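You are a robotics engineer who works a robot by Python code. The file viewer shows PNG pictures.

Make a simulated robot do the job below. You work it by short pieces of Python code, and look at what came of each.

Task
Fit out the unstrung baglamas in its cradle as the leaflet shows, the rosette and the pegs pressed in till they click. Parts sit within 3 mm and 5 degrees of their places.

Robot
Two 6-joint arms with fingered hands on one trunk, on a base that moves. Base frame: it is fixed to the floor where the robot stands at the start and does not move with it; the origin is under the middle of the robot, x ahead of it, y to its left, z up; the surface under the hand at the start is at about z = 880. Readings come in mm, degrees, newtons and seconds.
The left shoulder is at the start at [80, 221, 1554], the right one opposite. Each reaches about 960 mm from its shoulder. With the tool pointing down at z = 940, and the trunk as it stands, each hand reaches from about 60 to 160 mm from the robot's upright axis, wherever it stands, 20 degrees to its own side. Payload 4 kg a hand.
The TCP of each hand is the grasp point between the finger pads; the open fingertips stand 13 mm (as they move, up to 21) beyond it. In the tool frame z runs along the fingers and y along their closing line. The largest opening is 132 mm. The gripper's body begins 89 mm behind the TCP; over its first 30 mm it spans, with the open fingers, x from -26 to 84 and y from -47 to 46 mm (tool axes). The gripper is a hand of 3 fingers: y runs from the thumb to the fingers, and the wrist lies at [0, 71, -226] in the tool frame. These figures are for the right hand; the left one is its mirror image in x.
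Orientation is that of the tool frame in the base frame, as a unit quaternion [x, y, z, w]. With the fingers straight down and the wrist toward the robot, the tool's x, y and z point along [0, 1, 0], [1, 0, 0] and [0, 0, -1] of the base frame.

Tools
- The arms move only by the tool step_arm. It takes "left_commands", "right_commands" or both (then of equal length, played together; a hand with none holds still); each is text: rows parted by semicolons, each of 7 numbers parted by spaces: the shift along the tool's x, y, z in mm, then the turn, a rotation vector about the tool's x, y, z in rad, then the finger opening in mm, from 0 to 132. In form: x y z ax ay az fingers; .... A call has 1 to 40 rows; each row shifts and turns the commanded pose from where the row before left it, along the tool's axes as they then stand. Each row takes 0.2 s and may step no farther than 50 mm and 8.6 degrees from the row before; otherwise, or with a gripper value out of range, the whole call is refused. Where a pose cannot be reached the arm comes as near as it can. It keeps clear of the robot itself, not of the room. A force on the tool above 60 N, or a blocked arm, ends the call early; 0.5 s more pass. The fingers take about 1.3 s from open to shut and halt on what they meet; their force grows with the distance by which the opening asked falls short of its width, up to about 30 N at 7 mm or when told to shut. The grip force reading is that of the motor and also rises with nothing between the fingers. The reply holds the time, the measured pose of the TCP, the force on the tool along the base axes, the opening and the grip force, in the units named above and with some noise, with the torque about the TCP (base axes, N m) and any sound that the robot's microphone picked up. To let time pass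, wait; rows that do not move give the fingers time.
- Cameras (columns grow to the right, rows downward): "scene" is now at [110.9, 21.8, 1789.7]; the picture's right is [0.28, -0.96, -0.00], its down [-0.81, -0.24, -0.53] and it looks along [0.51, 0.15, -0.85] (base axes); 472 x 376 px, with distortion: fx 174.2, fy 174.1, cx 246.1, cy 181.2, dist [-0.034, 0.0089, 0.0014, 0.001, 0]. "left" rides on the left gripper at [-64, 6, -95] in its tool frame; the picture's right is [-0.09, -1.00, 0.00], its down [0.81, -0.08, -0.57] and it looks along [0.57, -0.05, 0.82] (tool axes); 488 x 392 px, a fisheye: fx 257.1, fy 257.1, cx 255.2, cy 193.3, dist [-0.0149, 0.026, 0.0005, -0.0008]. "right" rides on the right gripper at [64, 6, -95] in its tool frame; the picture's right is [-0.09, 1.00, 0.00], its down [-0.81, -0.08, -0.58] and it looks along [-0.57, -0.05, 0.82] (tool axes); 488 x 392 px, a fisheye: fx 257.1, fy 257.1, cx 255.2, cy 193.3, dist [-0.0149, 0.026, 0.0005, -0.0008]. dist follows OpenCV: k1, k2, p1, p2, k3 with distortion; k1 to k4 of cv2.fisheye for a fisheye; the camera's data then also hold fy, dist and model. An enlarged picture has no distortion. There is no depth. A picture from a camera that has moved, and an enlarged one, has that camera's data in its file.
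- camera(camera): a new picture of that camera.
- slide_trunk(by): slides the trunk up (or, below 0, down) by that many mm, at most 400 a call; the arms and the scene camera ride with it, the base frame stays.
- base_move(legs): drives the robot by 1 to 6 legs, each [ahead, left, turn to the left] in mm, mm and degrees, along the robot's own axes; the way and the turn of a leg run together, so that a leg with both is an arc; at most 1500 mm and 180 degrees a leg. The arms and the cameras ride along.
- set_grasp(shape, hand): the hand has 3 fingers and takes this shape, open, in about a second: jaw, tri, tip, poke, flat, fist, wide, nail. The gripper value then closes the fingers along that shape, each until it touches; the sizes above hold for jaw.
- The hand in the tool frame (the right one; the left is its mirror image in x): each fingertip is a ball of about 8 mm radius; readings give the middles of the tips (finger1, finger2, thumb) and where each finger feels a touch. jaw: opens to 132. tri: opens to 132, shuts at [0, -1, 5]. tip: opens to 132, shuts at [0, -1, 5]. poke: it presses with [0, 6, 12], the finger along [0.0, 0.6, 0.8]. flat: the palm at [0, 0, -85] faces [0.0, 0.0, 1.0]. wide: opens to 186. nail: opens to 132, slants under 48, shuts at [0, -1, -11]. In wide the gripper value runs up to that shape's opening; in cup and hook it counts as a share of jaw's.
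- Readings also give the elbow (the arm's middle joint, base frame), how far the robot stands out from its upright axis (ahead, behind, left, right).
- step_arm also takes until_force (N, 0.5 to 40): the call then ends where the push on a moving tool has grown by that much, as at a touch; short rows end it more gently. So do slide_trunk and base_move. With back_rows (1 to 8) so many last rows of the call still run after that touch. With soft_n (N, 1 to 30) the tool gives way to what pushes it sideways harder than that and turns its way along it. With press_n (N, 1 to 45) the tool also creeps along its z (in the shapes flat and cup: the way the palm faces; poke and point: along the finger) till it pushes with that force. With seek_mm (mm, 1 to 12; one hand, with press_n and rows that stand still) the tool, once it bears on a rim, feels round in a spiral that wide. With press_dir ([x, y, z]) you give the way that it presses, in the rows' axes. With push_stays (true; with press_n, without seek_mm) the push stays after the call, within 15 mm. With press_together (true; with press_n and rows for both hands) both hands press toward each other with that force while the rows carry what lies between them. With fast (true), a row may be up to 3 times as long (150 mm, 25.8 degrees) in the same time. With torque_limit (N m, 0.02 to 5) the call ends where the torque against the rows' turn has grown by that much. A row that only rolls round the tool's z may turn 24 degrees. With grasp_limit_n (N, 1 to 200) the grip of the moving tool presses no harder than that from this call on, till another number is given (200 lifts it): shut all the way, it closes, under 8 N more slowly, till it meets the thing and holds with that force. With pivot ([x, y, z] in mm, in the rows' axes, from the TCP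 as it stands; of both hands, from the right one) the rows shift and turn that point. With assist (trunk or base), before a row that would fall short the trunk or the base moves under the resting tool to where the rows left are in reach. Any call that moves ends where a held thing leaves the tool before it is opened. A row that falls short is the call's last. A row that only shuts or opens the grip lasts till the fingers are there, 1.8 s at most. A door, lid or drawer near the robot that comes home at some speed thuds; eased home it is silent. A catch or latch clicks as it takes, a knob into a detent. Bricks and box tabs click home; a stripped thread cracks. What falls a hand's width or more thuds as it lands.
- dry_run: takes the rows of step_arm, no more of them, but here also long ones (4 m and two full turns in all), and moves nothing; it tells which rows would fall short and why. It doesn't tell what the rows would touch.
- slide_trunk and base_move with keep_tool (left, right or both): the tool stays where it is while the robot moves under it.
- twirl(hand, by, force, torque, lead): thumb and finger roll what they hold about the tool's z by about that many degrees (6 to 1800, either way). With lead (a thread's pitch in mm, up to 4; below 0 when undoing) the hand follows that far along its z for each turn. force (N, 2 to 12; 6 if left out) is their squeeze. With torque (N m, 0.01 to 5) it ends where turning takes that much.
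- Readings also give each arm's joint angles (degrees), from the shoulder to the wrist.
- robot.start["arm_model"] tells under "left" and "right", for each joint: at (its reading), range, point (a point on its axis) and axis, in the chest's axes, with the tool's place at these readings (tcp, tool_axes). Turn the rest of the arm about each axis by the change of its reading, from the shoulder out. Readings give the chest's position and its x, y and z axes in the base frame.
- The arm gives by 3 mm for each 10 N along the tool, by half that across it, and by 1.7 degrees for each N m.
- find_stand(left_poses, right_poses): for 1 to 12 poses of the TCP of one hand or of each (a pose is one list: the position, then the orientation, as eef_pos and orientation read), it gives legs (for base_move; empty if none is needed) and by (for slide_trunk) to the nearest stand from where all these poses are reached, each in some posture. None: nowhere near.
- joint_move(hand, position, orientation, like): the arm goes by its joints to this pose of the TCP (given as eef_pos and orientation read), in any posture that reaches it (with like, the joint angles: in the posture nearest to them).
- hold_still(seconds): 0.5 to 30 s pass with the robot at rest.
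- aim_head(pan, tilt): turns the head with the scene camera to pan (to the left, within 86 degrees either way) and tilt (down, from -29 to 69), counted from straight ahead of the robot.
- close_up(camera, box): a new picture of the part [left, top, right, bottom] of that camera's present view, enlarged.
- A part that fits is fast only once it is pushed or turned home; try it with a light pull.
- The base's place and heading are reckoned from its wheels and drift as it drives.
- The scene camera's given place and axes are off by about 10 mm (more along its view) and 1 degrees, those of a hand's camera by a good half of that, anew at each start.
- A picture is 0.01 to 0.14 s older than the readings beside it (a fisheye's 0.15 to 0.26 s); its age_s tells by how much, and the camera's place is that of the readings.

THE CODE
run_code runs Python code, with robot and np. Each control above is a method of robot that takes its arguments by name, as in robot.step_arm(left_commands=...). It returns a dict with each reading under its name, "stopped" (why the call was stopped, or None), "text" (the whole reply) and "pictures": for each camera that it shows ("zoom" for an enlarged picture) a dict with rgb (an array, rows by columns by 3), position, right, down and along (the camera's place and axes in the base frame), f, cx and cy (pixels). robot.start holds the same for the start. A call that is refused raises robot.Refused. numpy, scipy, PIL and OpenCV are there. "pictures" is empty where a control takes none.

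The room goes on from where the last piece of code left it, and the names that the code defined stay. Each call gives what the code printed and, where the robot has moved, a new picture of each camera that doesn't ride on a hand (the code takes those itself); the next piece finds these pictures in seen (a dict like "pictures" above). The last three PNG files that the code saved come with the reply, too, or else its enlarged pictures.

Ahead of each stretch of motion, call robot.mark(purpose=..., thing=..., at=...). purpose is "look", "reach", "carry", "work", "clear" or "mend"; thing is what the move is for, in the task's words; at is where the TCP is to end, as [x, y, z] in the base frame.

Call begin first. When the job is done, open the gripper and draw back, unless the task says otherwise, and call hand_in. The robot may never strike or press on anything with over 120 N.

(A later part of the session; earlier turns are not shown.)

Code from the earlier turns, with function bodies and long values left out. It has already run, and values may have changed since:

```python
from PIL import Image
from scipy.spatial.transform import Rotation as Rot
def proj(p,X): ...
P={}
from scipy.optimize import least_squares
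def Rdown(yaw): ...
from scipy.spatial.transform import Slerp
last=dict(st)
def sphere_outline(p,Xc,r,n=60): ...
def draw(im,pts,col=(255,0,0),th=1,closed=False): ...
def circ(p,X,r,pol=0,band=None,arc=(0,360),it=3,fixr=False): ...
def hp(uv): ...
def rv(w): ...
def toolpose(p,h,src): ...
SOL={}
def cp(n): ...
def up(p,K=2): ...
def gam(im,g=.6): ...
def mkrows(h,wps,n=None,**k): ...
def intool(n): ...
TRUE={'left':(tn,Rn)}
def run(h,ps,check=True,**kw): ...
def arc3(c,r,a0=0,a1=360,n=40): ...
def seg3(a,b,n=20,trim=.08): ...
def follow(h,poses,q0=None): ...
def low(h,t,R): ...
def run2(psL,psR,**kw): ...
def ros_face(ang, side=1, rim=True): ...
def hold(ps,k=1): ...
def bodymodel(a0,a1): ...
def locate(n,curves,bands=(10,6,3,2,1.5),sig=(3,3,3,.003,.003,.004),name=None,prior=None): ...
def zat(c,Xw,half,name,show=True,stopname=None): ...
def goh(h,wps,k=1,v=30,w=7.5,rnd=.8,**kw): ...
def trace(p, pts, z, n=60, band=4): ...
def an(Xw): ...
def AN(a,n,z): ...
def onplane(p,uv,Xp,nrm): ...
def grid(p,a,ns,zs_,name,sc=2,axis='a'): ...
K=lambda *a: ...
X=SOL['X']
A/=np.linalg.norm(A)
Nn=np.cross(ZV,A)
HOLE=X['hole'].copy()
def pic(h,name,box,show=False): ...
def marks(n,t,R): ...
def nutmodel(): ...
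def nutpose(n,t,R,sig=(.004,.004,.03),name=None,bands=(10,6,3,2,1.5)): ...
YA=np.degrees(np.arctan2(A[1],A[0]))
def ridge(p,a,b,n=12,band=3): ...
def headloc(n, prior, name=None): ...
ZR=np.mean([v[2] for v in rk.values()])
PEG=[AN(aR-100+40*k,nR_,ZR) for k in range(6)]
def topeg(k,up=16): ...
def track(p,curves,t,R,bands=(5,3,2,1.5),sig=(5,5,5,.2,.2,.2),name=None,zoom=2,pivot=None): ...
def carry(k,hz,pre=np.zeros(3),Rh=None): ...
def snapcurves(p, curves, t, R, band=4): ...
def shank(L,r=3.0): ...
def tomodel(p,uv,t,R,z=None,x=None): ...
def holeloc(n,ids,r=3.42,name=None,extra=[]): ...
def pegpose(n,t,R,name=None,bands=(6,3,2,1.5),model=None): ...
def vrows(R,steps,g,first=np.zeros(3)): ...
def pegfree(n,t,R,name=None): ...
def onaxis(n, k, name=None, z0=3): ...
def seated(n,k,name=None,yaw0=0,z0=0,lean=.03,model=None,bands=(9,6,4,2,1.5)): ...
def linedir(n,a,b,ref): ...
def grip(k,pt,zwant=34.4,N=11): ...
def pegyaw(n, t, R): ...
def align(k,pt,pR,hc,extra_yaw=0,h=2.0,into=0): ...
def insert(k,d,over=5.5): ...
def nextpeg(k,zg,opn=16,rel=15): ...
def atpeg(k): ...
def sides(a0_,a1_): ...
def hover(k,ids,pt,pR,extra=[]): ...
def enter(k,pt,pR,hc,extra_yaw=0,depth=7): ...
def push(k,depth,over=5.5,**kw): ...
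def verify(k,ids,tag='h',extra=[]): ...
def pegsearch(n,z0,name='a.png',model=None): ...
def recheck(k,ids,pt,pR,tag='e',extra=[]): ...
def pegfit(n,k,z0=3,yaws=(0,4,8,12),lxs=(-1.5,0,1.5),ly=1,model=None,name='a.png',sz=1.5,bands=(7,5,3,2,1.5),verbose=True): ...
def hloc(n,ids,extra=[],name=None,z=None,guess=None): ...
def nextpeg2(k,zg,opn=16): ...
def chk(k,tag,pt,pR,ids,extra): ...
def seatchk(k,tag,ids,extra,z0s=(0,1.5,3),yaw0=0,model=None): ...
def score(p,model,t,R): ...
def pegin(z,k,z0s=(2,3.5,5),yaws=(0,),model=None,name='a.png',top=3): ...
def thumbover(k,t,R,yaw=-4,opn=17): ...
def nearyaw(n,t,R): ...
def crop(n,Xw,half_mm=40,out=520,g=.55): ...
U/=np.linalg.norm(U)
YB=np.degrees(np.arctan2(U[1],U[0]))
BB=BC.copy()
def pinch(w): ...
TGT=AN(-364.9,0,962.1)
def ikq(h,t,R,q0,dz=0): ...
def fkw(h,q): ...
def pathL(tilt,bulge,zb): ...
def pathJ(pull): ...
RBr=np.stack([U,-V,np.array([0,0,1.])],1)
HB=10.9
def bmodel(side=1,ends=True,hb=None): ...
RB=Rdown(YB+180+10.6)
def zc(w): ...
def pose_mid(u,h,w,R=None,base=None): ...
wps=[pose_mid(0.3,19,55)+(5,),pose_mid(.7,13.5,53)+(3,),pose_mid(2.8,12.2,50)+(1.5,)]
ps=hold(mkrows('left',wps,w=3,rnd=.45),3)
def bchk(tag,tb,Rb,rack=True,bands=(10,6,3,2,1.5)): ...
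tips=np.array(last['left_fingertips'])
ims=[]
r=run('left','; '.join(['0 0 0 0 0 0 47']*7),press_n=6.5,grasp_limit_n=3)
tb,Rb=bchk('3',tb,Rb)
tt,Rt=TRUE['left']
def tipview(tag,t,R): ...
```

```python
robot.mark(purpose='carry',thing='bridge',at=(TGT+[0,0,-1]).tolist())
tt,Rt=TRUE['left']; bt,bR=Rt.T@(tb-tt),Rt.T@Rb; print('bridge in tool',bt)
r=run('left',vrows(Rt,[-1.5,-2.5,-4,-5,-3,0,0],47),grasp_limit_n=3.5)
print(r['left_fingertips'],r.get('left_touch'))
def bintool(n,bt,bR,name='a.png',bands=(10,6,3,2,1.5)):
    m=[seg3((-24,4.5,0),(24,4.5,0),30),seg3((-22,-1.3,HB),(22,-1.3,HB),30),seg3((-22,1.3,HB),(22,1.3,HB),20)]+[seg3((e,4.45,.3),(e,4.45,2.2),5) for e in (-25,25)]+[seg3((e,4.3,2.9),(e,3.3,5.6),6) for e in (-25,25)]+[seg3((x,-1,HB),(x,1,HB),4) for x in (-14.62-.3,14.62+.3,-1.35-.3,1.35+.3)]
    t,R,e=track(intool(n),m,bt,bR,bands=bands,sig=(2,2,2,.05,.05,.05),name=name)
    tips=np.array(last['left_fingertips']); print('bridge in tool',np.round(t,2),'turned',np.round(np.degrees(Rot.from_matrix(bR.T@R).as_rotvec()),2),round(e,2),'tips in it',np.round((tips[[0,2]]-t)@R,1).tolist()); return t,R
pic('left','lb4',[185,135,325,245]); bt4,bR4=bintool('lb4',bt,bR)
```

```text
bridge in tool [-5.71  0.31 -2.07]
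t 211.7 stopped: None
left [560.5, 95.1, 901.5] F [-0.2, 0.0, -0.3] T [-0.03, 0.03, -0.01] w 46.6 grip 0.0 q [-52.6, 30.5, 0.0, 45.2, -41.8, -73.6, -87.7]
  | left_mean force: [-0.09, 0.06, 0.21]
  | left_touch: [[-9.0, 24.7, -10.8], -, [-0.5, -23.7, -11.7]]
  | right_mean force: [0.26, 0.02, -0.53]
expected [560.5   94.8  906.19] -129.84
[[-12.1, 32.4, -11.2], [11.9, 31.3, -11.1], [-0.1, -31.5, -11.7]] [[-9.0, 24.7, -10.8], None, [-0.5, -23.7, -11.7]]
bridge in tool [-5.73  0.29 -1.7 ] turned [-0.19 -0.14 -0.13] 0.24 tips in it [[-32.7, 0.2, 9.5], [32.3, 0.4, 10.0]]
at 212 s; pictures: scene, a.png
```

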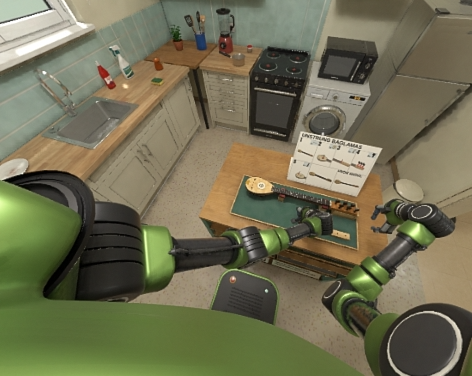

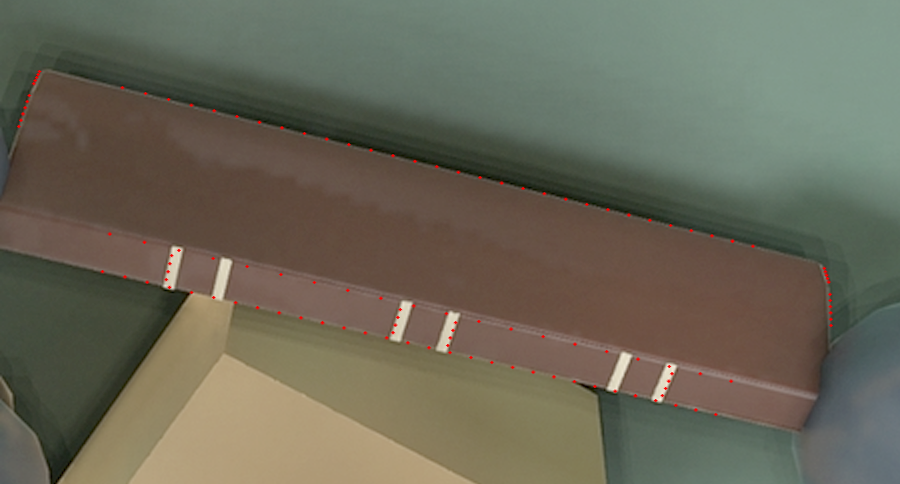

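```python
TRUE['left']=(np.array(last['left_eef_pos'])+[0,-.4,.2],TRUE['left'][1]); tt,Rt=TRUE['left']
RTb=np.stack([Nn,-A,np.array([0,0,1.])],1); Rg=RTb@bR4.T; g=TGT+[0,0,9]-Rg@bt4
Rm=Slerp([0,1],Rot.from_matrix(np.array([Rt,Rg])))([.15,.55,.95]).as_matrix()
wps=[(tt+[0,0,22]-2*A,Rt,47,11),(AN(-120,-128,965),Rm[0],47,22),(AN(-235,-85,995),Rm[1],47,28),(g+[0,0,18]+22*A-10*Nn,Rm[2],47,26),(g+[0,0,6],Rg,47,13),(g,Rg,47,5)]
ps=hold(mkrows('left',wps,w=6,rnd=.8),2); q,m=follow('left',ps); print(len(ps),round(m,1),np.round(q[-1]))
print([np.round(an(p_[0])).tolist() for p_ in ps[::2]])
r=run('left',ps)
pic('left','lb5',[130,90,380,300],show=True); pic('left','lb5z',[185,135,325,245]); bt5,bR5=bintool('lb5z',bt4,bR4)
```

```text
24 20.9 [ -14.   16.   79.  -19.  -59. -151.]
[[-63.0, -134.0, 902.0], [-64.0, -134.0, 908.0], [-74.0, -133.0, 929.0], [-108.0, -129.0, 955.0], [-153.0, -116.0, 973.0], [-204.0, -97.0, 987.0], [-251.0, -73.0, 993.0], [-293.0, -42.0, 991.0], [-332.0, -13.0, 987.0], [-355.0, -1.0, 977.0], [-359.0, 1.0, 970.0], [-359.0, 1.0, 969.0]]
t 216.4 stopped: None
left [576.5, 422.3, 971.6] F [-0.3, 0.0, 0.3] T [-0.01, -0.02, -0.01] w 46.6 grip 0.5 q [-14.5, 14.3, 0.0, 81.9, -19.2, -59.9, -150.9]
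  | left_mean force: [0.2, 0.13, -0.57]
  | left_touch: [[-9.6, 24.9, -11.6], -, [-0.5, -24.1, -11.8]]
  | right_mean force: [0.0, 0.1, -0.01]
expected [578.93 420.03 969.36] -147.84
bridge in tool [-5.49  0.29 -1.77] turned [-1.85 -0.16  0.23] 0.15 tips in it [[-32.7, 0.2, 9.6], [32.3, 0.1, 9.8]]
at 216 s; pictures: scene, lb5.png, a.png
```

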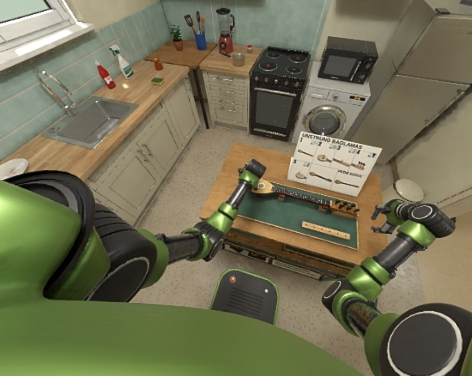

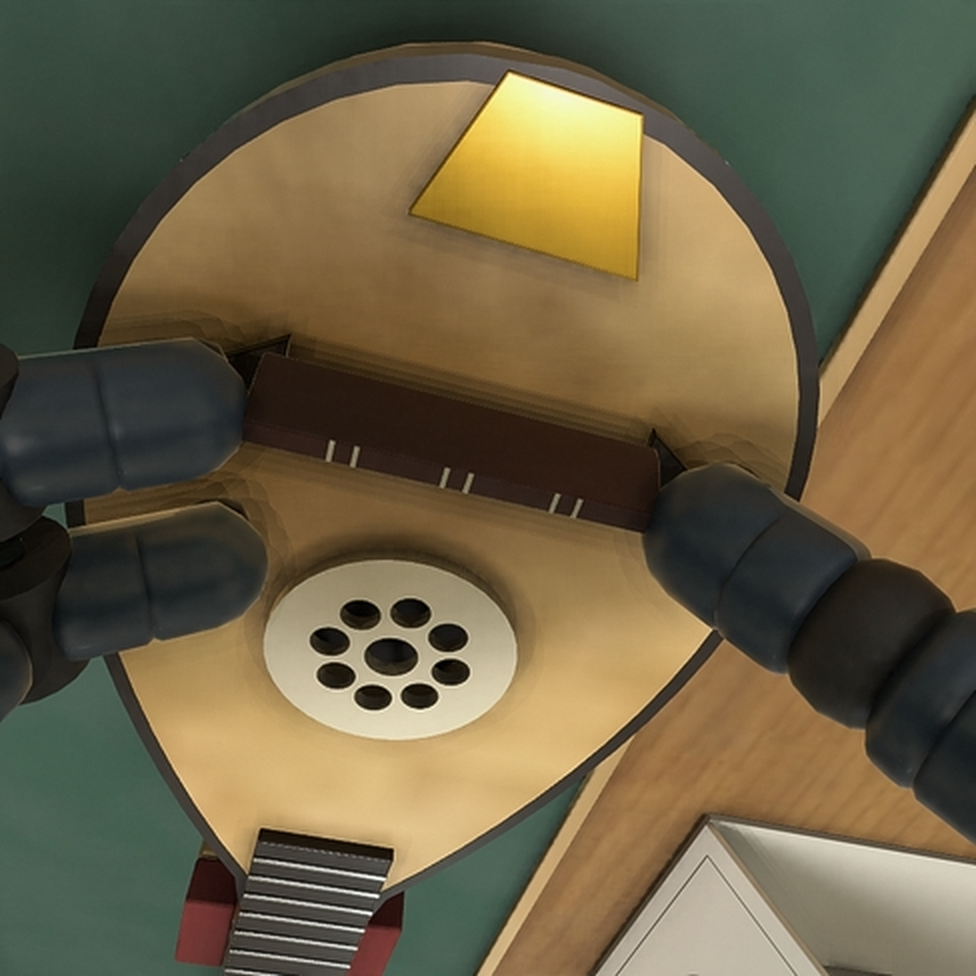

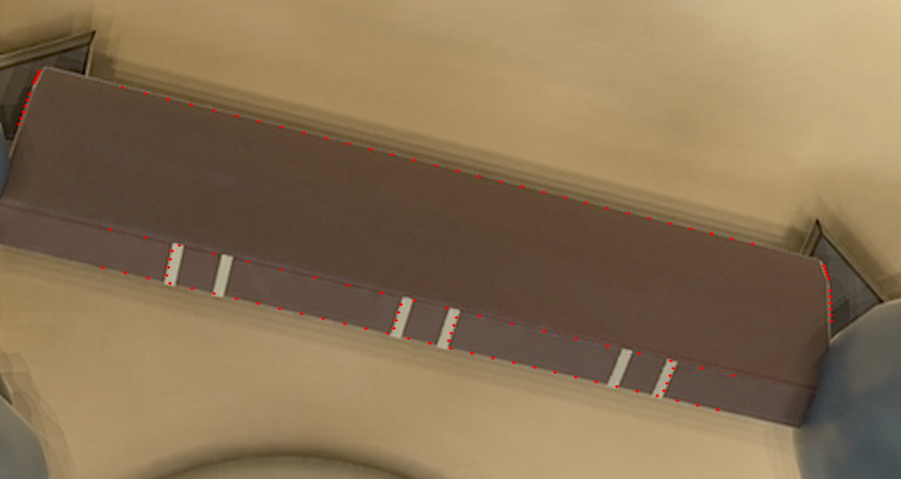

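```python
print({k:np.round(an(v),2).tolist() for k,v in X.items() if k[0]=='t' or k.startswith('f') or k.startswith('hole')})
print(an(HOLE))
pic('left','lb5y',[175,100,335,260]); Image.fromarray(gam(up(P['lb5y'],2)['rgb'],.6)).save('a.png')
```

```text
{'fbF': [56.07, 13.39, 965.24], 'fbN': [56.26, -13.41, 965.24], 'hole': [-316.36, -0.01, 962.23], 'tFa': [-368.39, 25.75, 964.12], 'tFb': [-360.19, 25.75, 964.12], 'tFtip': [-357.11, 43.37, 964.12], 'tNa': [-368.5, -25.77, 964.12], 'tpF': [-388.25, 14.94, 964.04], 'tpN': [-388.15, -14.7, 964.23]}
[-316.36   -0.01  962.23]
at 216 s; pictures: a.png
```

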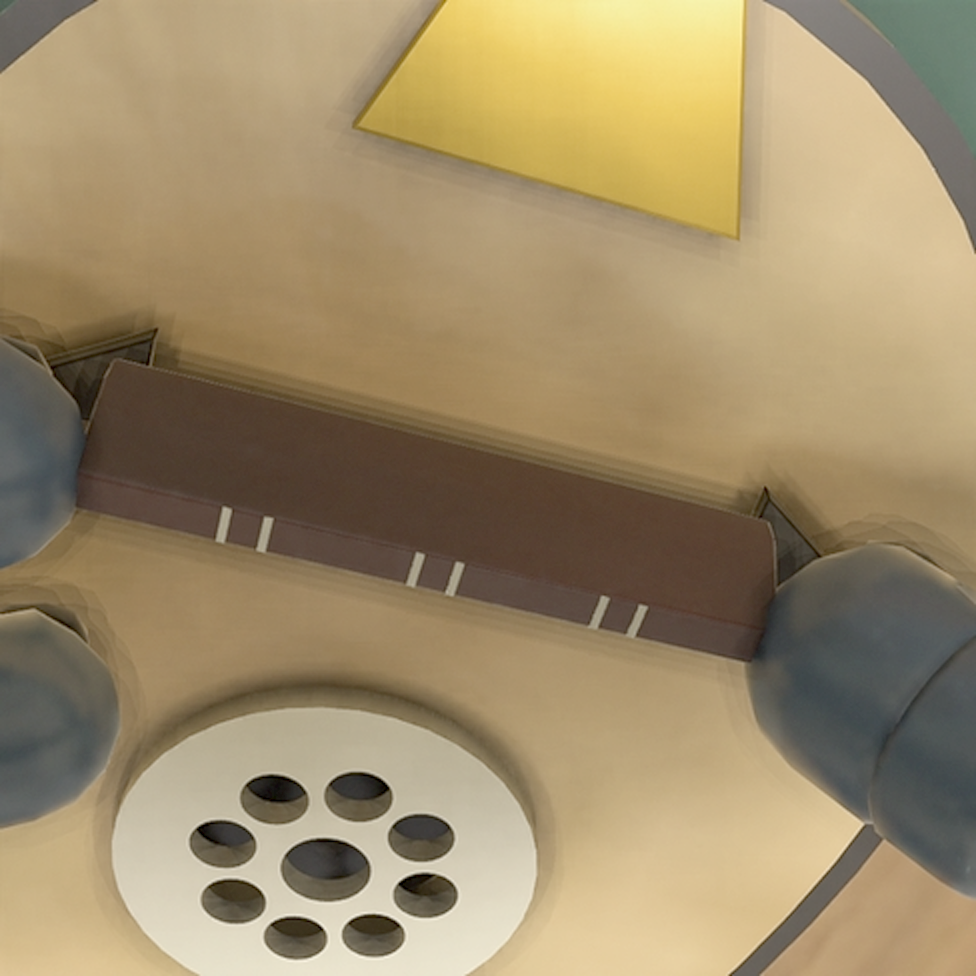

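```python
ZB=962.2
LM={'tN':AN(-368.5,-25.77,ZB),'tF':AN(-368.39,25.75,ZB),'pN':X['tpN'],'pF':X['tpF']}
def pnpL(n,ob,t0=None):
    p=intool(n); te,Re=toolpose(P[n],'left','eef'); t0=te if t0 is None else t0
    Xw=np.array([LM[k] for k in ob]); uv=np.array([hp(v) for v in ob.values()])
    f=lambda x:np.r_[(proj(p,(Xw-t0-x[:3])@(rv(x[3:])@Re))-uv).ravel()/.7,x[:3]/4,x[3:]/.005]
    s=least_squares(f,np.zeros(6)); tt=t0+s.x[:3]; Rt=rv(s.x[3:])@Re; SOL['D'][n]=np.r_[tt-te,s.x[3:]]; print('d',np.round(tt-te,2),np.degrees(s.x[3:]),'res px',np.round(s.fun[:2*len(ob)]*.7,1)); TRUE['left']=(tt,Rt); return tt,Rt
tt,Rt=pnpL('lb5y',{'tN':(157,328),'tF':(767,487),'pN':(354,126),'pF':(739,240)})
TGT=AN(-364.35,0,ZB)
print('bridge',np.round(an(tt+Rt@bt5)-an(TGT),2),np.degrees(Rot.from_matrix(RTb.T@Rt@bR5).as_rotvec()))
q=up(cp('lb5y'),2); im=gam(q['rgb'],.6).copy()
for zz,col in ((ZB,(255,0,0)),(964.1,(0,255,0))):
    for s in (-1,1): draw(im,proj(q,np.array([AN(-368.45,s*25.76,zz),AN(-357.1,s*43.4,zz),AN(-360.2,s*25.76,zz)])),col,closed=True)
draw(im,proj(q,np.array([AN(-364.35,-25,ZB),AN(-364.35,25,ZB)])),(0,0,255))
c,r_,e=circ(cp('lb5y'),AN(-316.4,0,964.6),20.5,0,band=3,arc=(YA+60,YA+300)); print('rosette',an(c),r_,e); draw(im,proj(q,arc3(c,r_,0,360,90)[0]))
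Image.fromarray(im).save('a.png')
```

```text
d [-0.23 -1.61 -0.07] [0.42 0.3  0.04] res px [-0.6 -1.7  0.1 -1.2 -0.7  2.1  1.2  0.4]
bridge [-1.89 -2.24 11.22] [-0.97 -0.58  0.66]
rosette [-316.54   -0.04  964.6 ] 20.789519699785945 0.0342990767512763
at 216 s; pictures: a.png
```

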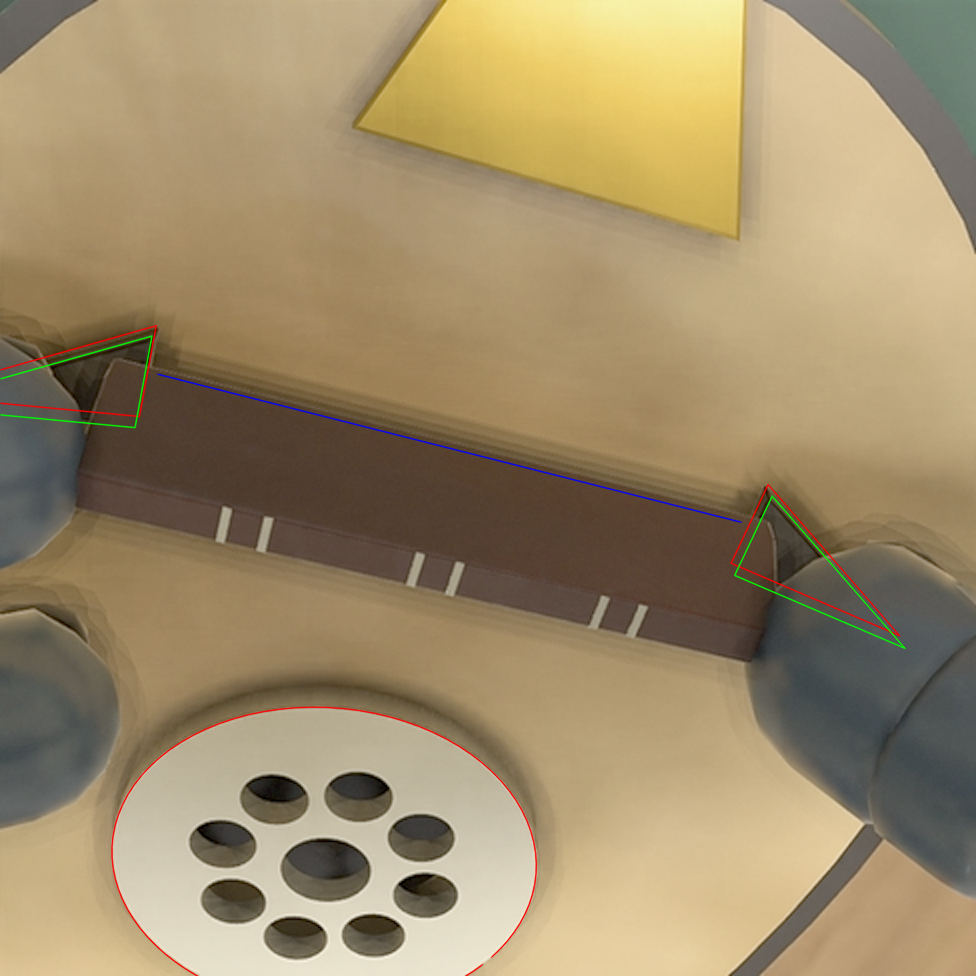

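```python
bRm=Slerp([0,1],Rot.from_matrix(np.array([bR4,bR5])))(.6).as_matrix(); btm=bt4*.4+bt5*.6
Rg=RTb@bRm.T; g=TGT+[0,0,3.8]-Rg@btm
ps=hold(mkrows('left',[(g+[0,0,3],Rg,47),(g,Rg,47)],v=3,w=3,rnd=.4),3)
r=run('left',ps); print(r.get('left_touch'))
pic('left','lb6y',[175,100,335,260]); pic('left','lb6z',[185,135,325,245]); bt6,bR6=bintool('lb6z',btm,bRm,name='b.png')
def autoloc(n,prior=None):
    te,Re=toolpose(P[n],'left','eef'); pr=(TRUE['left'][0],rv(SOL['D']['lb5y'][3:])@Re)
    cs=[arc3(AN(-316.5,0,964.6),20.79,YA+70,YA+290,50),seg3(X['tpN']+1*Nn,X['tpF']-1*Nn,30)]+[seg3(AN(-368.45,s*25.76,ZB)*.95+.05*AN(-357.1,s*43.4,ZB),AN(-368.45,s*25.76,ZB)*.8+.2*AN(-357.1,s*43.4,ZB),6) for s in (-1,1)]
    tt,Rt=locate(n,cs[:2],bands=(10,6,3,2,1.5),sig=(2,2,1.5,.002,.002,.003),prior=pr); TRUE['left']=(tt,Rt); return tt,Rt
tt,Rt=autoloc('lb6y')
print('bridge',np.round(an(tt+Rt@bt6)-an(TGT),2),np.degrees(Rot.from_matrix(RTb.T@Rt@bR6).as_rotvec()))
def overlay(n,name='a.png'):
    q=up(cp(n),2); im=gam(q['rgb'],.6).copy()
    for zz,col in ((ZB,(255,0,0)),(964.1,(0,255,0))):
        for s in (-1,1): draw(im,proj(q,np.array([AN(-368.45,s*25.76,zz),AN(-357.1,s*43.4,zz),AN(-360.2,s*25.76,zz)])),col,closed=True)
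    draw(im,proj(q,arc3(AN(-316.5,0,964.6),20.79,0,360,90)[0])); draw(im,proj(q,np.array([X['tpN'],X['tpF']])))
    Image.fromarray(im).save(name)
overlay('lb6y')
```

```text
t 217.9 stopped: None
left [579.7, 420.2, 966.2] F [-0.2, -0.6, 0.2] T [-0.03, 0.03, -0.01] w 46.6 grip 0.6 q [-14.6, 15.1, 0.0, 79.7, -18.9, -58.9, -151.0]
  | left_mean force: [-0.28, -0.11, -0.11]
  | left_touch: [[-9.9, 25.2, -10.4], -, [-1.4, -24.2, -11.3]]
  | right_mean force: [0.17, -0.25, 0.0]
expected [579.04 419.65 964.11] -147.98
[[-9.9, 25.2, -10.4], None, [-1.4, -24.2, -11.3]]
bridge in tool [-7.07  0.37 -2.02] turned [ 6.77  1.89 -1.16] 0.36 tips in it [[-32.7, -0.9, 8.3], [32.3, 0.6, 10.7]]
locate lb6y [579.8  418.44 964.05] yaw -147.74 d [ 0.1  -1.76 -2.15] [0.43 0.31 0.14] res 0.16
bridge [-0.05 -0.1   4.04] [ 6.47  2.02 -0.92]
at 218 s; pictures: scene, b.png, a.png
```

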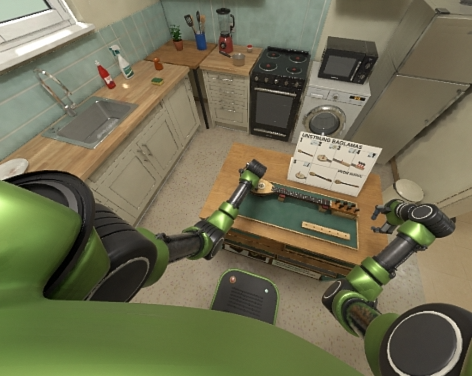

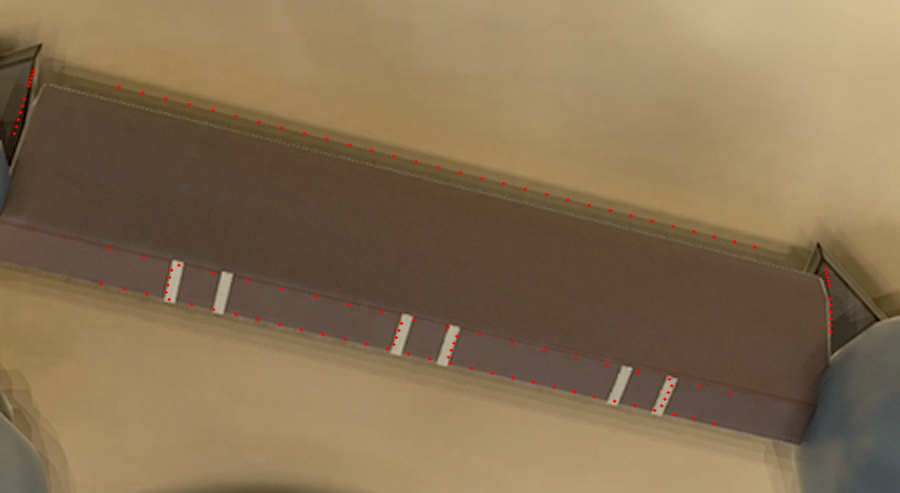

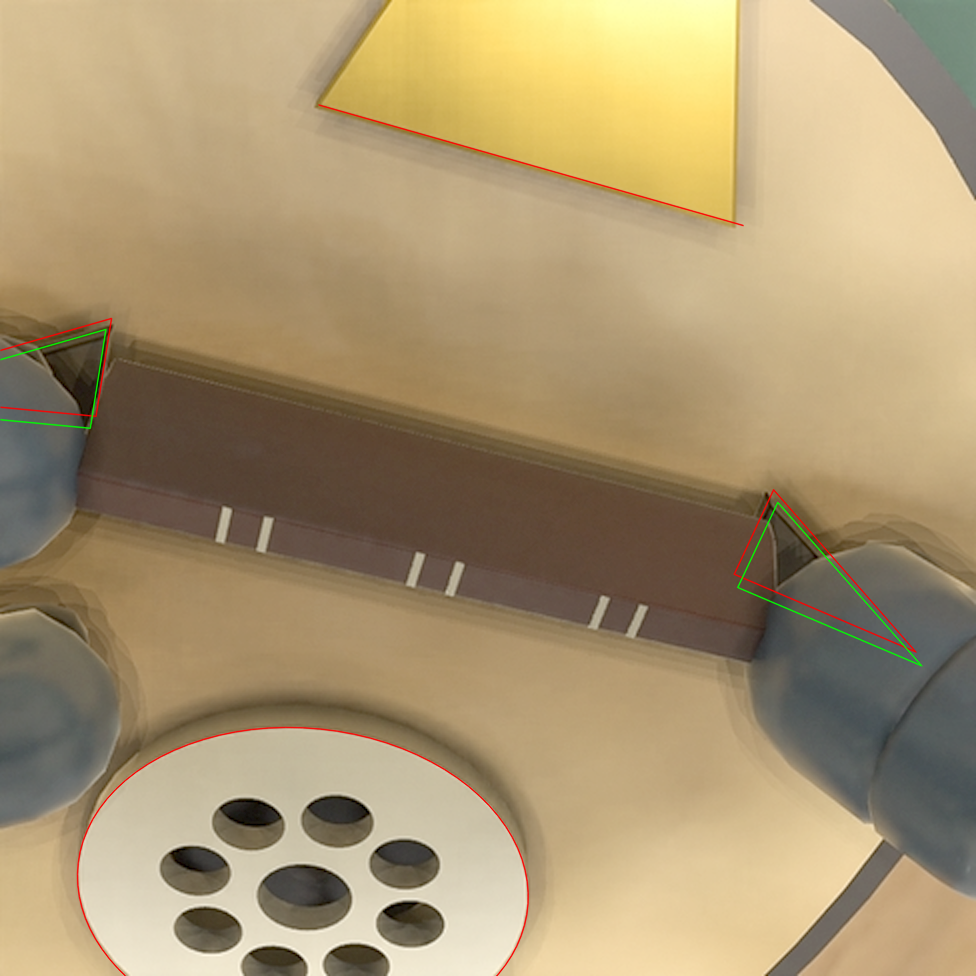

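```python
tt,Rt=pnpL('lb6y',{'tN':(112,324),'tF':(767,493),'pN':(315,106),'pF':(735,224)})
d=an(tt+Rt@btm)-an(TGT); print('bridge',np.round(d,2),np.degrees(Rot.from_matrix(RTb.T@Rt@bRm).as_rotvec()))
overlay('lb6y')
pic('left','lb6a',[180,140,220,180]); pic('left','lb6b',[280,165,320,205]); ims=[]
for n in ('lb6a','lb6b'):
    SOL['D'][n]=SOL['D']['lb6y']; q=cp(n); im=gam(q['rgb'],.5).copy()
    for s in (-1,1):
        for zz,col in ((ZB,(255,0,0)),(964.1,(0,255,0))): draw(im,proj(q,np.array([AN(-368.45,s*25.76,zz),AN(-357.1,s*43.4,zz),AN(-360.2,s*25.76,zz)])),col,closed=True)
        Y=np.array([[s*25,4.5,0],[s*25,4.5,2.3],[s*25,1.3,HB]]); draw(im,proj(q,tt+(btm+Y@bRm.T)@Rt.T),(0,255,255))
    ims.append(im)
Image.fromarray(np.hstack(ims)).resize((1464,732),Image.LANCZOS).save('b.png')
```

```text
d [-0.02 -1.28 -1.52] [ 0.47  0.35 -0.13] res px [-0.9 -1.6  0.6 -1.7 -0.4  1.5  0.7  1.4]
bridge [0.89 0.34 4.36] [-0.24  0.13 -0.02]
at 218 s; pictures: a.png, b.png
```

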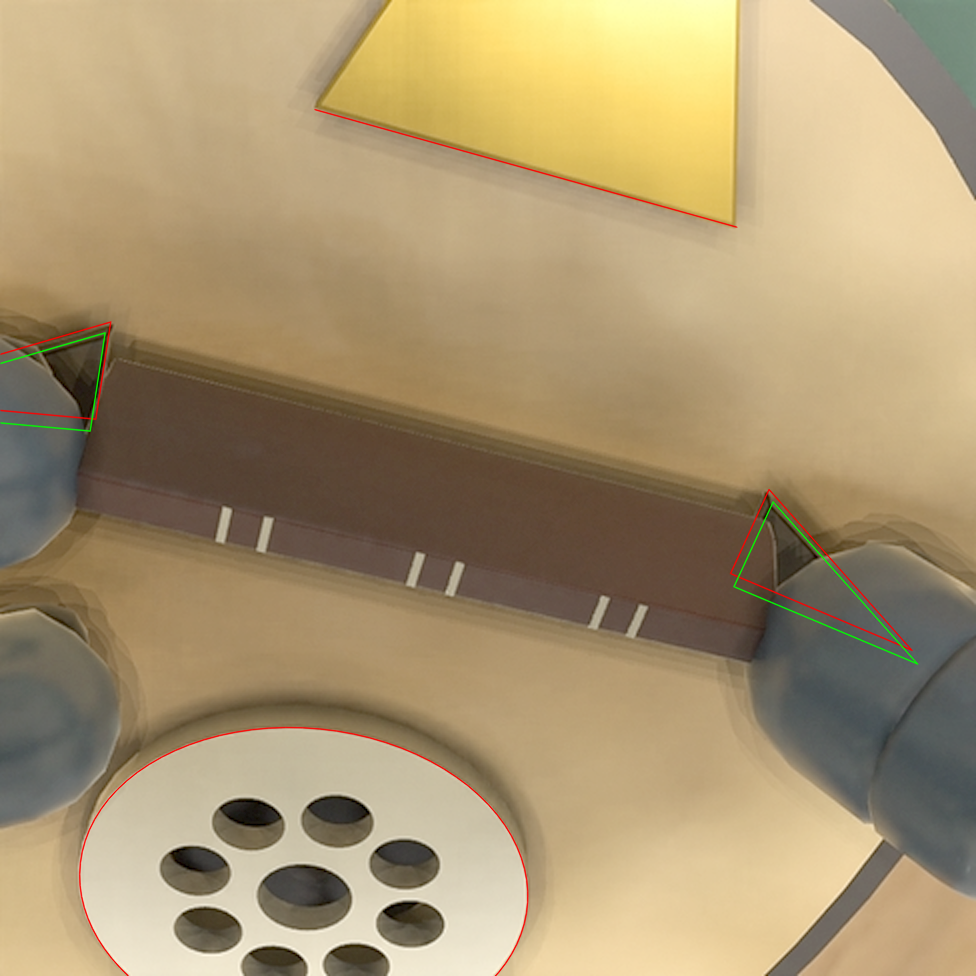

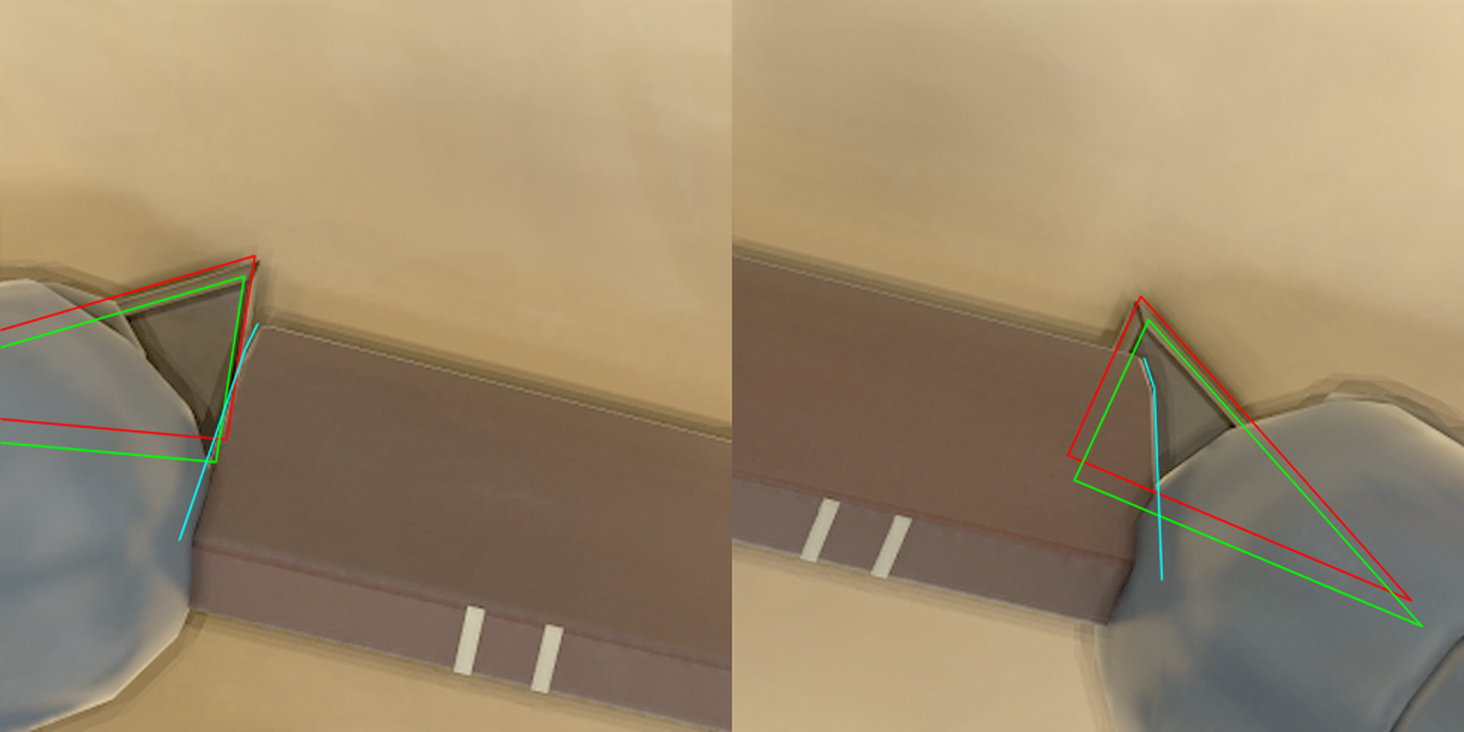

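```python
r=run('left',vrows(Rt,[.8,1,1,.8,.6,.6,.5,0,0],47,-.8*A-.4*Nn),until_force=2)
print(r.get('left_touch'))
pic('left','lb7y',[175,100,335,260]); pic('left','lb7a',[180,140,220,180]); pic('left','lb7b',[280,165,320,205])
Image.fromarray(gam(up(P['lb7y'],2)['rgb'],.6)).save('a.png'); Image.fromarray(np.hstack([gam(P[n]['rgb'],.5) for n in ('lb7a','lb7b')])).resize((1464,732),Image.LANCZOS).save('b.png')
```

```text
t 219.8 stopped: stopped in row 7 (left hand): the force on the tool changed by as much as was asked; the commanded pose now lies on the row's line, as far along as the tool got
left [578.5, 421.1, 963.5] F [0.4, -0.3, 0.0] T [0.01, -0.03, 0.01] w 46.6 grip 1.2 q [-14.6, 15.0, 0.0, 79.4, -19.0, -58.5, -150.8]
  | left_touch: [[-9.4, 25.7, -11.2], -, [1.5, -27.1, -8.4]]
  | stopped in row 7 (left hand): the force on the tool changed by as much as was asked; the commanded pose now lies on the row's line, as far along as the tool got
expected [578.48 419.82 961.98] -148.0
[[-9.4, 25.7, -11.2], None, [1.5, -27.1, -8.4]]
at 220 s; pictures: scene, a.png, b.png
```

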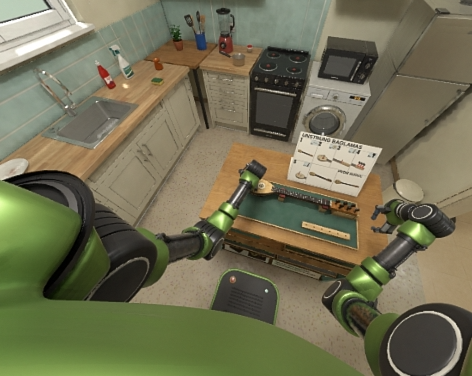

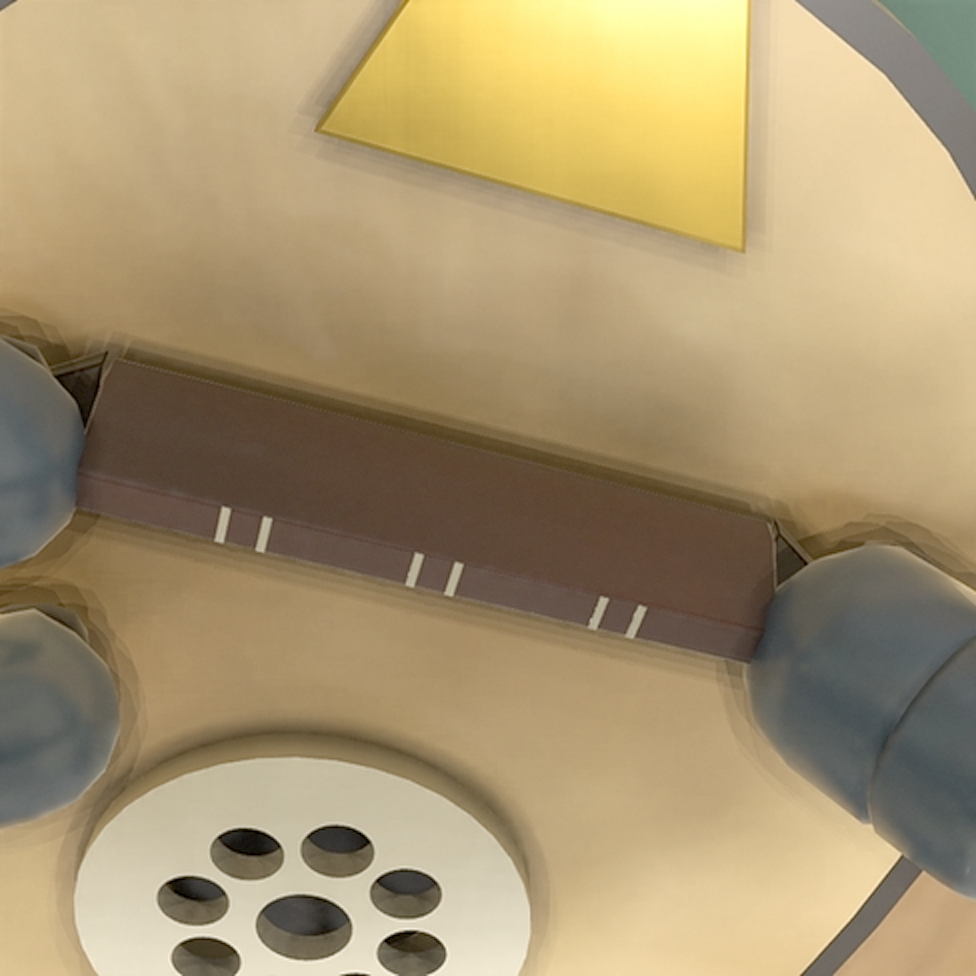

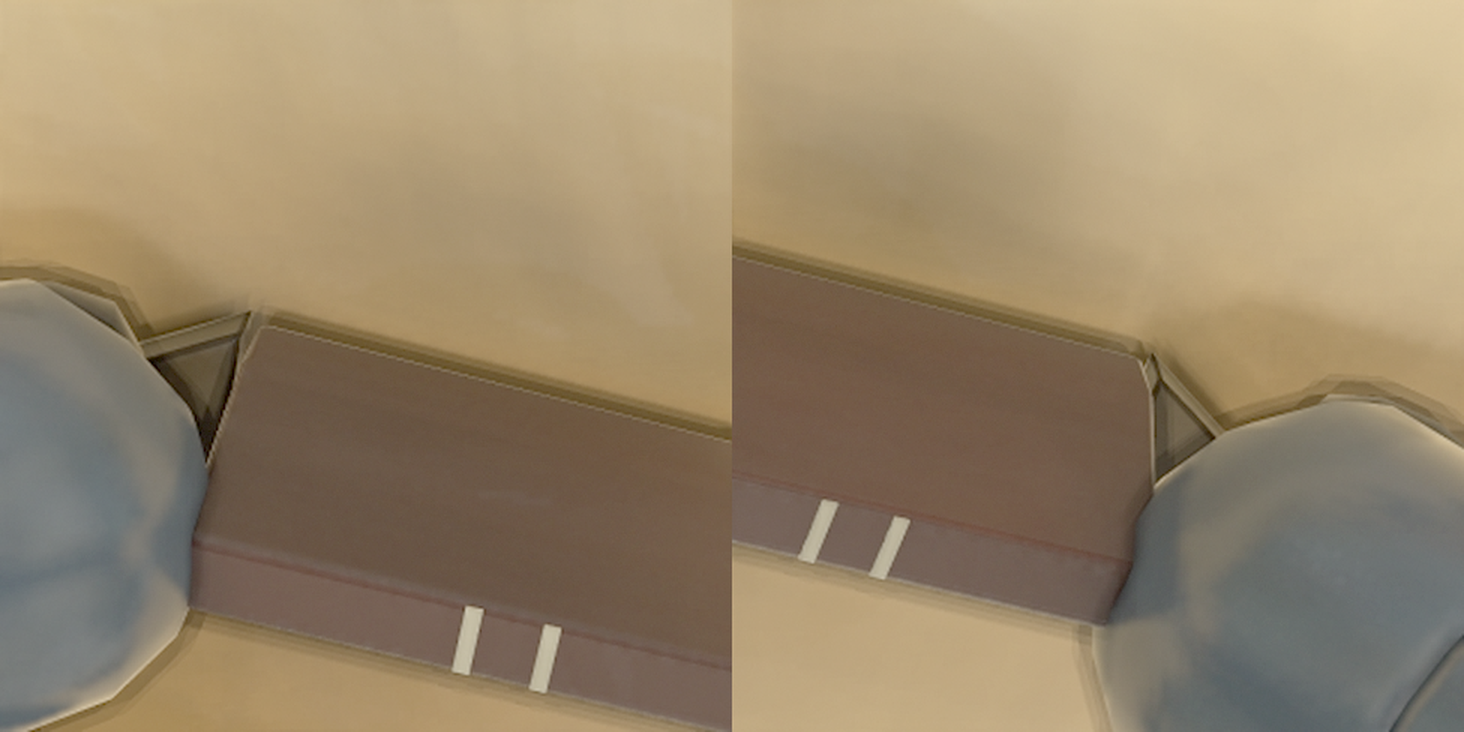

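```python
tt,Rt=pnpL('lb7y',{'tN':(108,352),'tF':(776,520),'pN':(314,131),'pF':(745,252)})
d=an(tt+Rt@btm)-an(TGT); print('bridge',np.round(d,2),np.degrees(Rot.from_matrix(RTb.T@Rt@bRm).as_rotvec()))
tips=np.array(last['left_fingertips']); print(tips,[np.round(an(tt+Rt@c)-an(TGT),1) for c in tips])
overlay('lb7y')
c,r_,e=circ(cp('lb7y'),AN(-316.4,0,964.6),20.8,0,band=2,arc=(YA+80,YA+280)); print('rosette',an(c),r_,e)
```

```text
d [ 0.53 -1.76 -1.9 ] [ 0.42  0.27 -0.16] res px [-1.  -1.7  0.6 -1.1 -0.   1.9  0.4  0.6]
bridge [ 0.27 -0.1   1.27] [-0.33  0.11 -0.08]
[[-12.1  32.4 -11.2]
 [ 11.9  31.3 -11.1]
 [ -0.1 -31.5 -11.7]] [array([ -0. , -32.8,  10.9]), array([ 23.4, -27.3,  10.2]), array([ 0. , 32.2, 11.1])]
rosette [-316.43   -0.16  964.6 ] 20.857922896325483 0.030393355726383575
at 220 s; pictures: a.png
```

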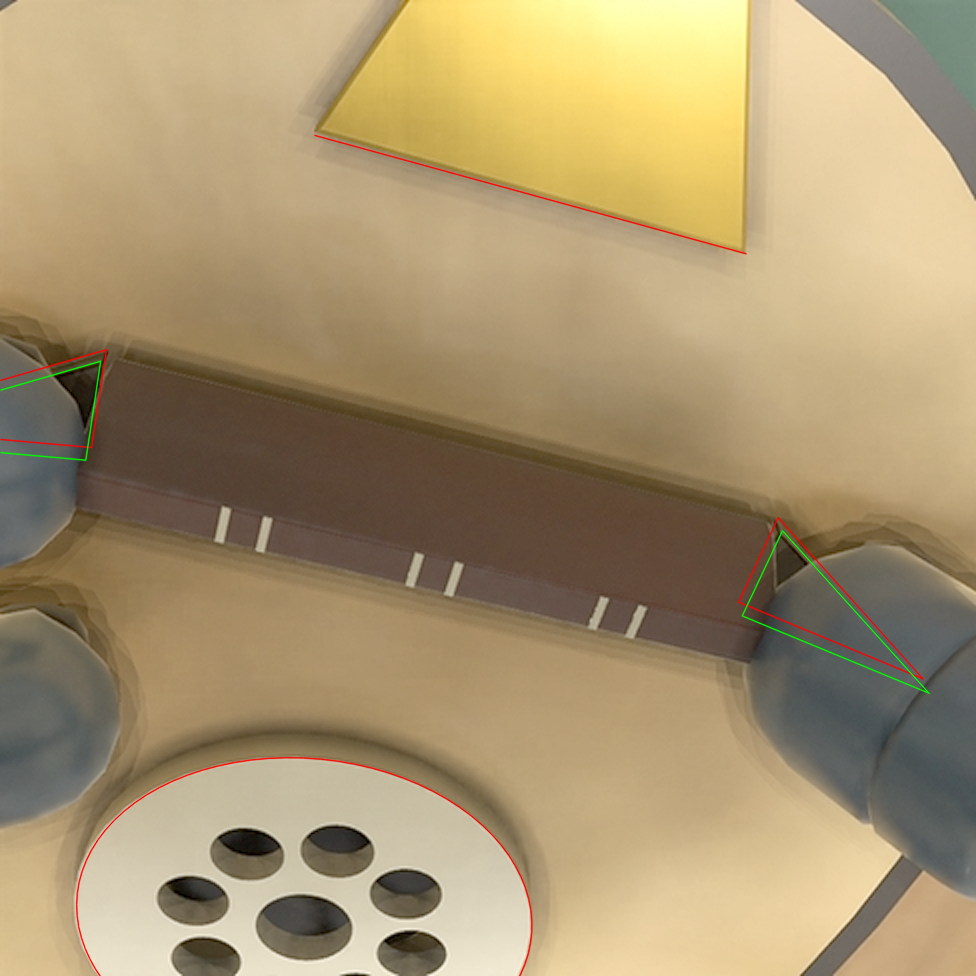

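```python
robot.mark(purpose='clear',thing='bridge',at=(tt+[0,0,22]).tolist())
s='; '.join(vrows(Rt,[-dz],w) for dz,w in [(.6,50),(1.0,51.7),(1.1,53.4),(1.3,55.2),(2,57),(5,58),(7,58),(4,58),(0,58),(0,58)])
r=run('left',s); print(r.get('left_touch'))
pic('left','lb8y',[175,90,335,250]); Image.fromarray(gam(up(P['lb8y'],2)['rgb'],.6)).save('a.png')
```

```text
t 222.2 stopped: None
left [579.1, 419.6, 983.5] F [0.2, 0.0, 0.1] T [0.0, -0.06, 0.0] w 57.8 grip 0.2 q [-14.6, 15.0, 0.0, 82.8, -18.3, -62.0, -152.2]
  | left_mean force: [0.04, 0.11, 0.48]
  | right_mean force: [-0.37, 0.2, -0.01]
expected [579.03 419.33 983.6 ] -148.06
None
at 222 s; pictures: scene, a.png
```

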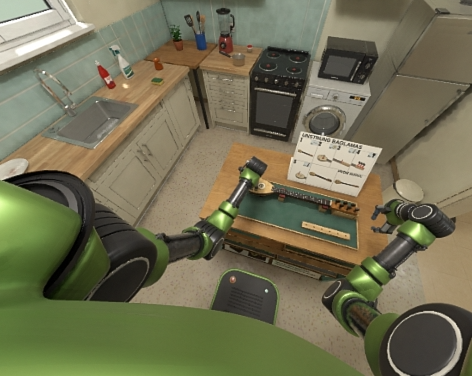

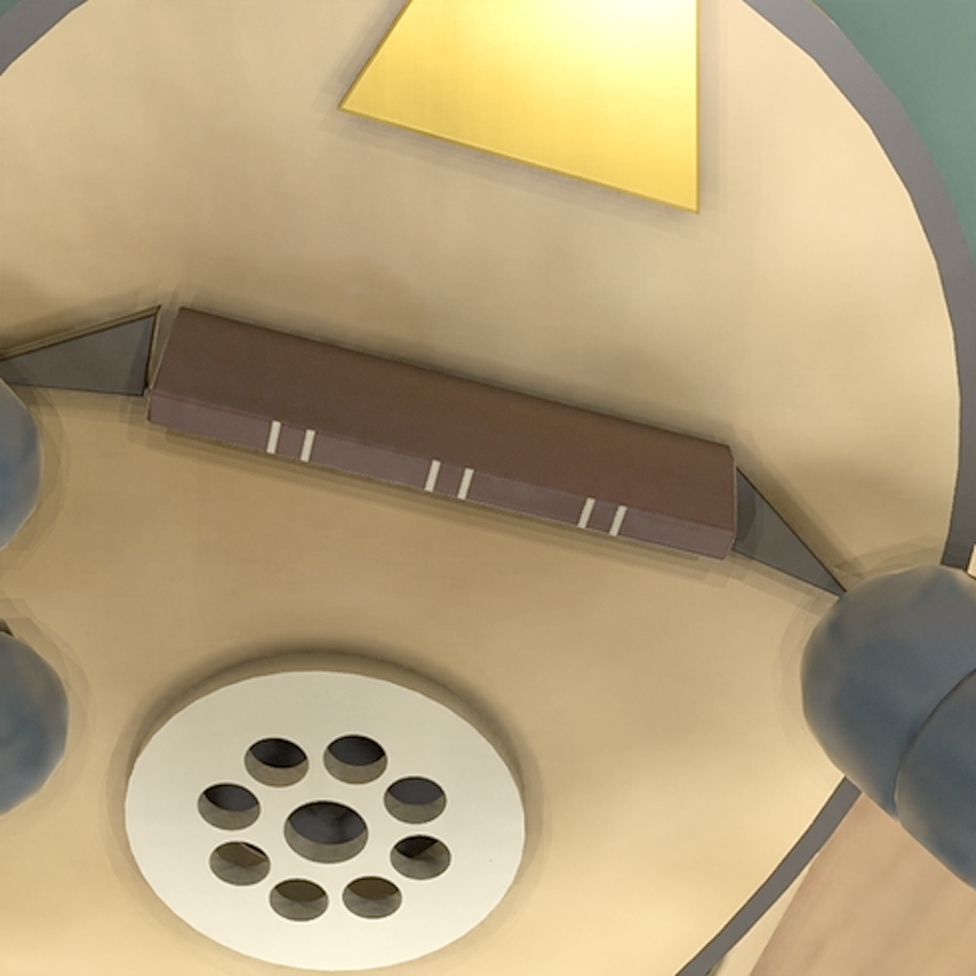

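```python
pic('left','lb8a',[185,125,230,170]); pic('left','lb8b',[275,148,320,193]); pic('left','lb8z',[190,120,310,200])
cs=[arc3(AN(-316.45,-.05,964.6),20.82,0,360,70),seg3(AN(-368.3,-25.76,964.1)*.9+.1*AN(-357.1,-43.4,964.1),AN(-368.3,-25.76,964.1)*.3+.7*AN(-357.1,-43.4,964.1),10)]
tt,Rt=pnpL('lb8y',{'tN':(161,306),'pN':(338,108),'pF':(698,213)},t0=TRUE['left'][0])
p=cp('lb8y')
for nm,uv in (('tNb',(142,396)),('tFtip',(843,595))): print(nm,np.round(an(onplane(p,hp(uv),np.array([0,0,964.1]),np.array([0,0,1.]))),2))
c,r_,e=circ(p,AN(-316.4,0,964.6),20.8,0,band=2); print('rosette',an(c),r_,e)
for n in ('lb8a','lb8b','lb8z'): SOL['D'][n]=SOL['D']['lb8y']
m=[seg3((-24,4.5,0),(24,4.5,0),30),seg3((-22,-1.3,HB),(22,-1.3,HB),30),seg3((-22,1.3,HB),(22,1.3,HB),20)]+[seg3((e,4.3,2.9),(e,1.5,10.4),10) for e in (-25,25)]+[seg3((e,-1,HB),(e,1,HB),5) for e in (-25,25)]
for n0,pit,z0 in ((.8,0,0),(1,-2.2,.95)):
    t,R,e=track(cp('lb8z'),m,TGT+n0*Nn+[0,0,z0],RTb@rv([0,np.radians(pit),0]),bands=(6,4,3,2,1.5),sig=(2,2,2,.03,.05,.05),name='a.png'); print(np.round(an(t)-an(TGT),2),np.degrees(Rot.from_matrix(RTb.T@R).as_rotvec()),e)
Image.fromarray(np.hstack([gam(P[n]['rgb'],.5) for n in ('lb8a','lb8b')])).resize((1464,732),Image.LANCZOS).save('b.png')
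```

```text
d [ 0.3  -0.67 -0.72] [ 0.31 -0.02 -0.36] res px [-0.3 -2.  -0.5  2.   0.9 -0.2]
tNb [-360.5   -25.83  964.1 ]
tFtip [-357.75   40.66  964.1 ]
rosette [-316.22   -0.26  964.6 ] 20.86174784939962 0.029834210571427988
[ 0.38  0.81 -1.26] [ 1.63 -0.37  0.74] 0.3542513483623034
[ 0.23  0.82 -1.29] [ 2.5  -0.39  0.4 ] 0.2588776581268077
at 222 s; pictures: a.png, b.png
```

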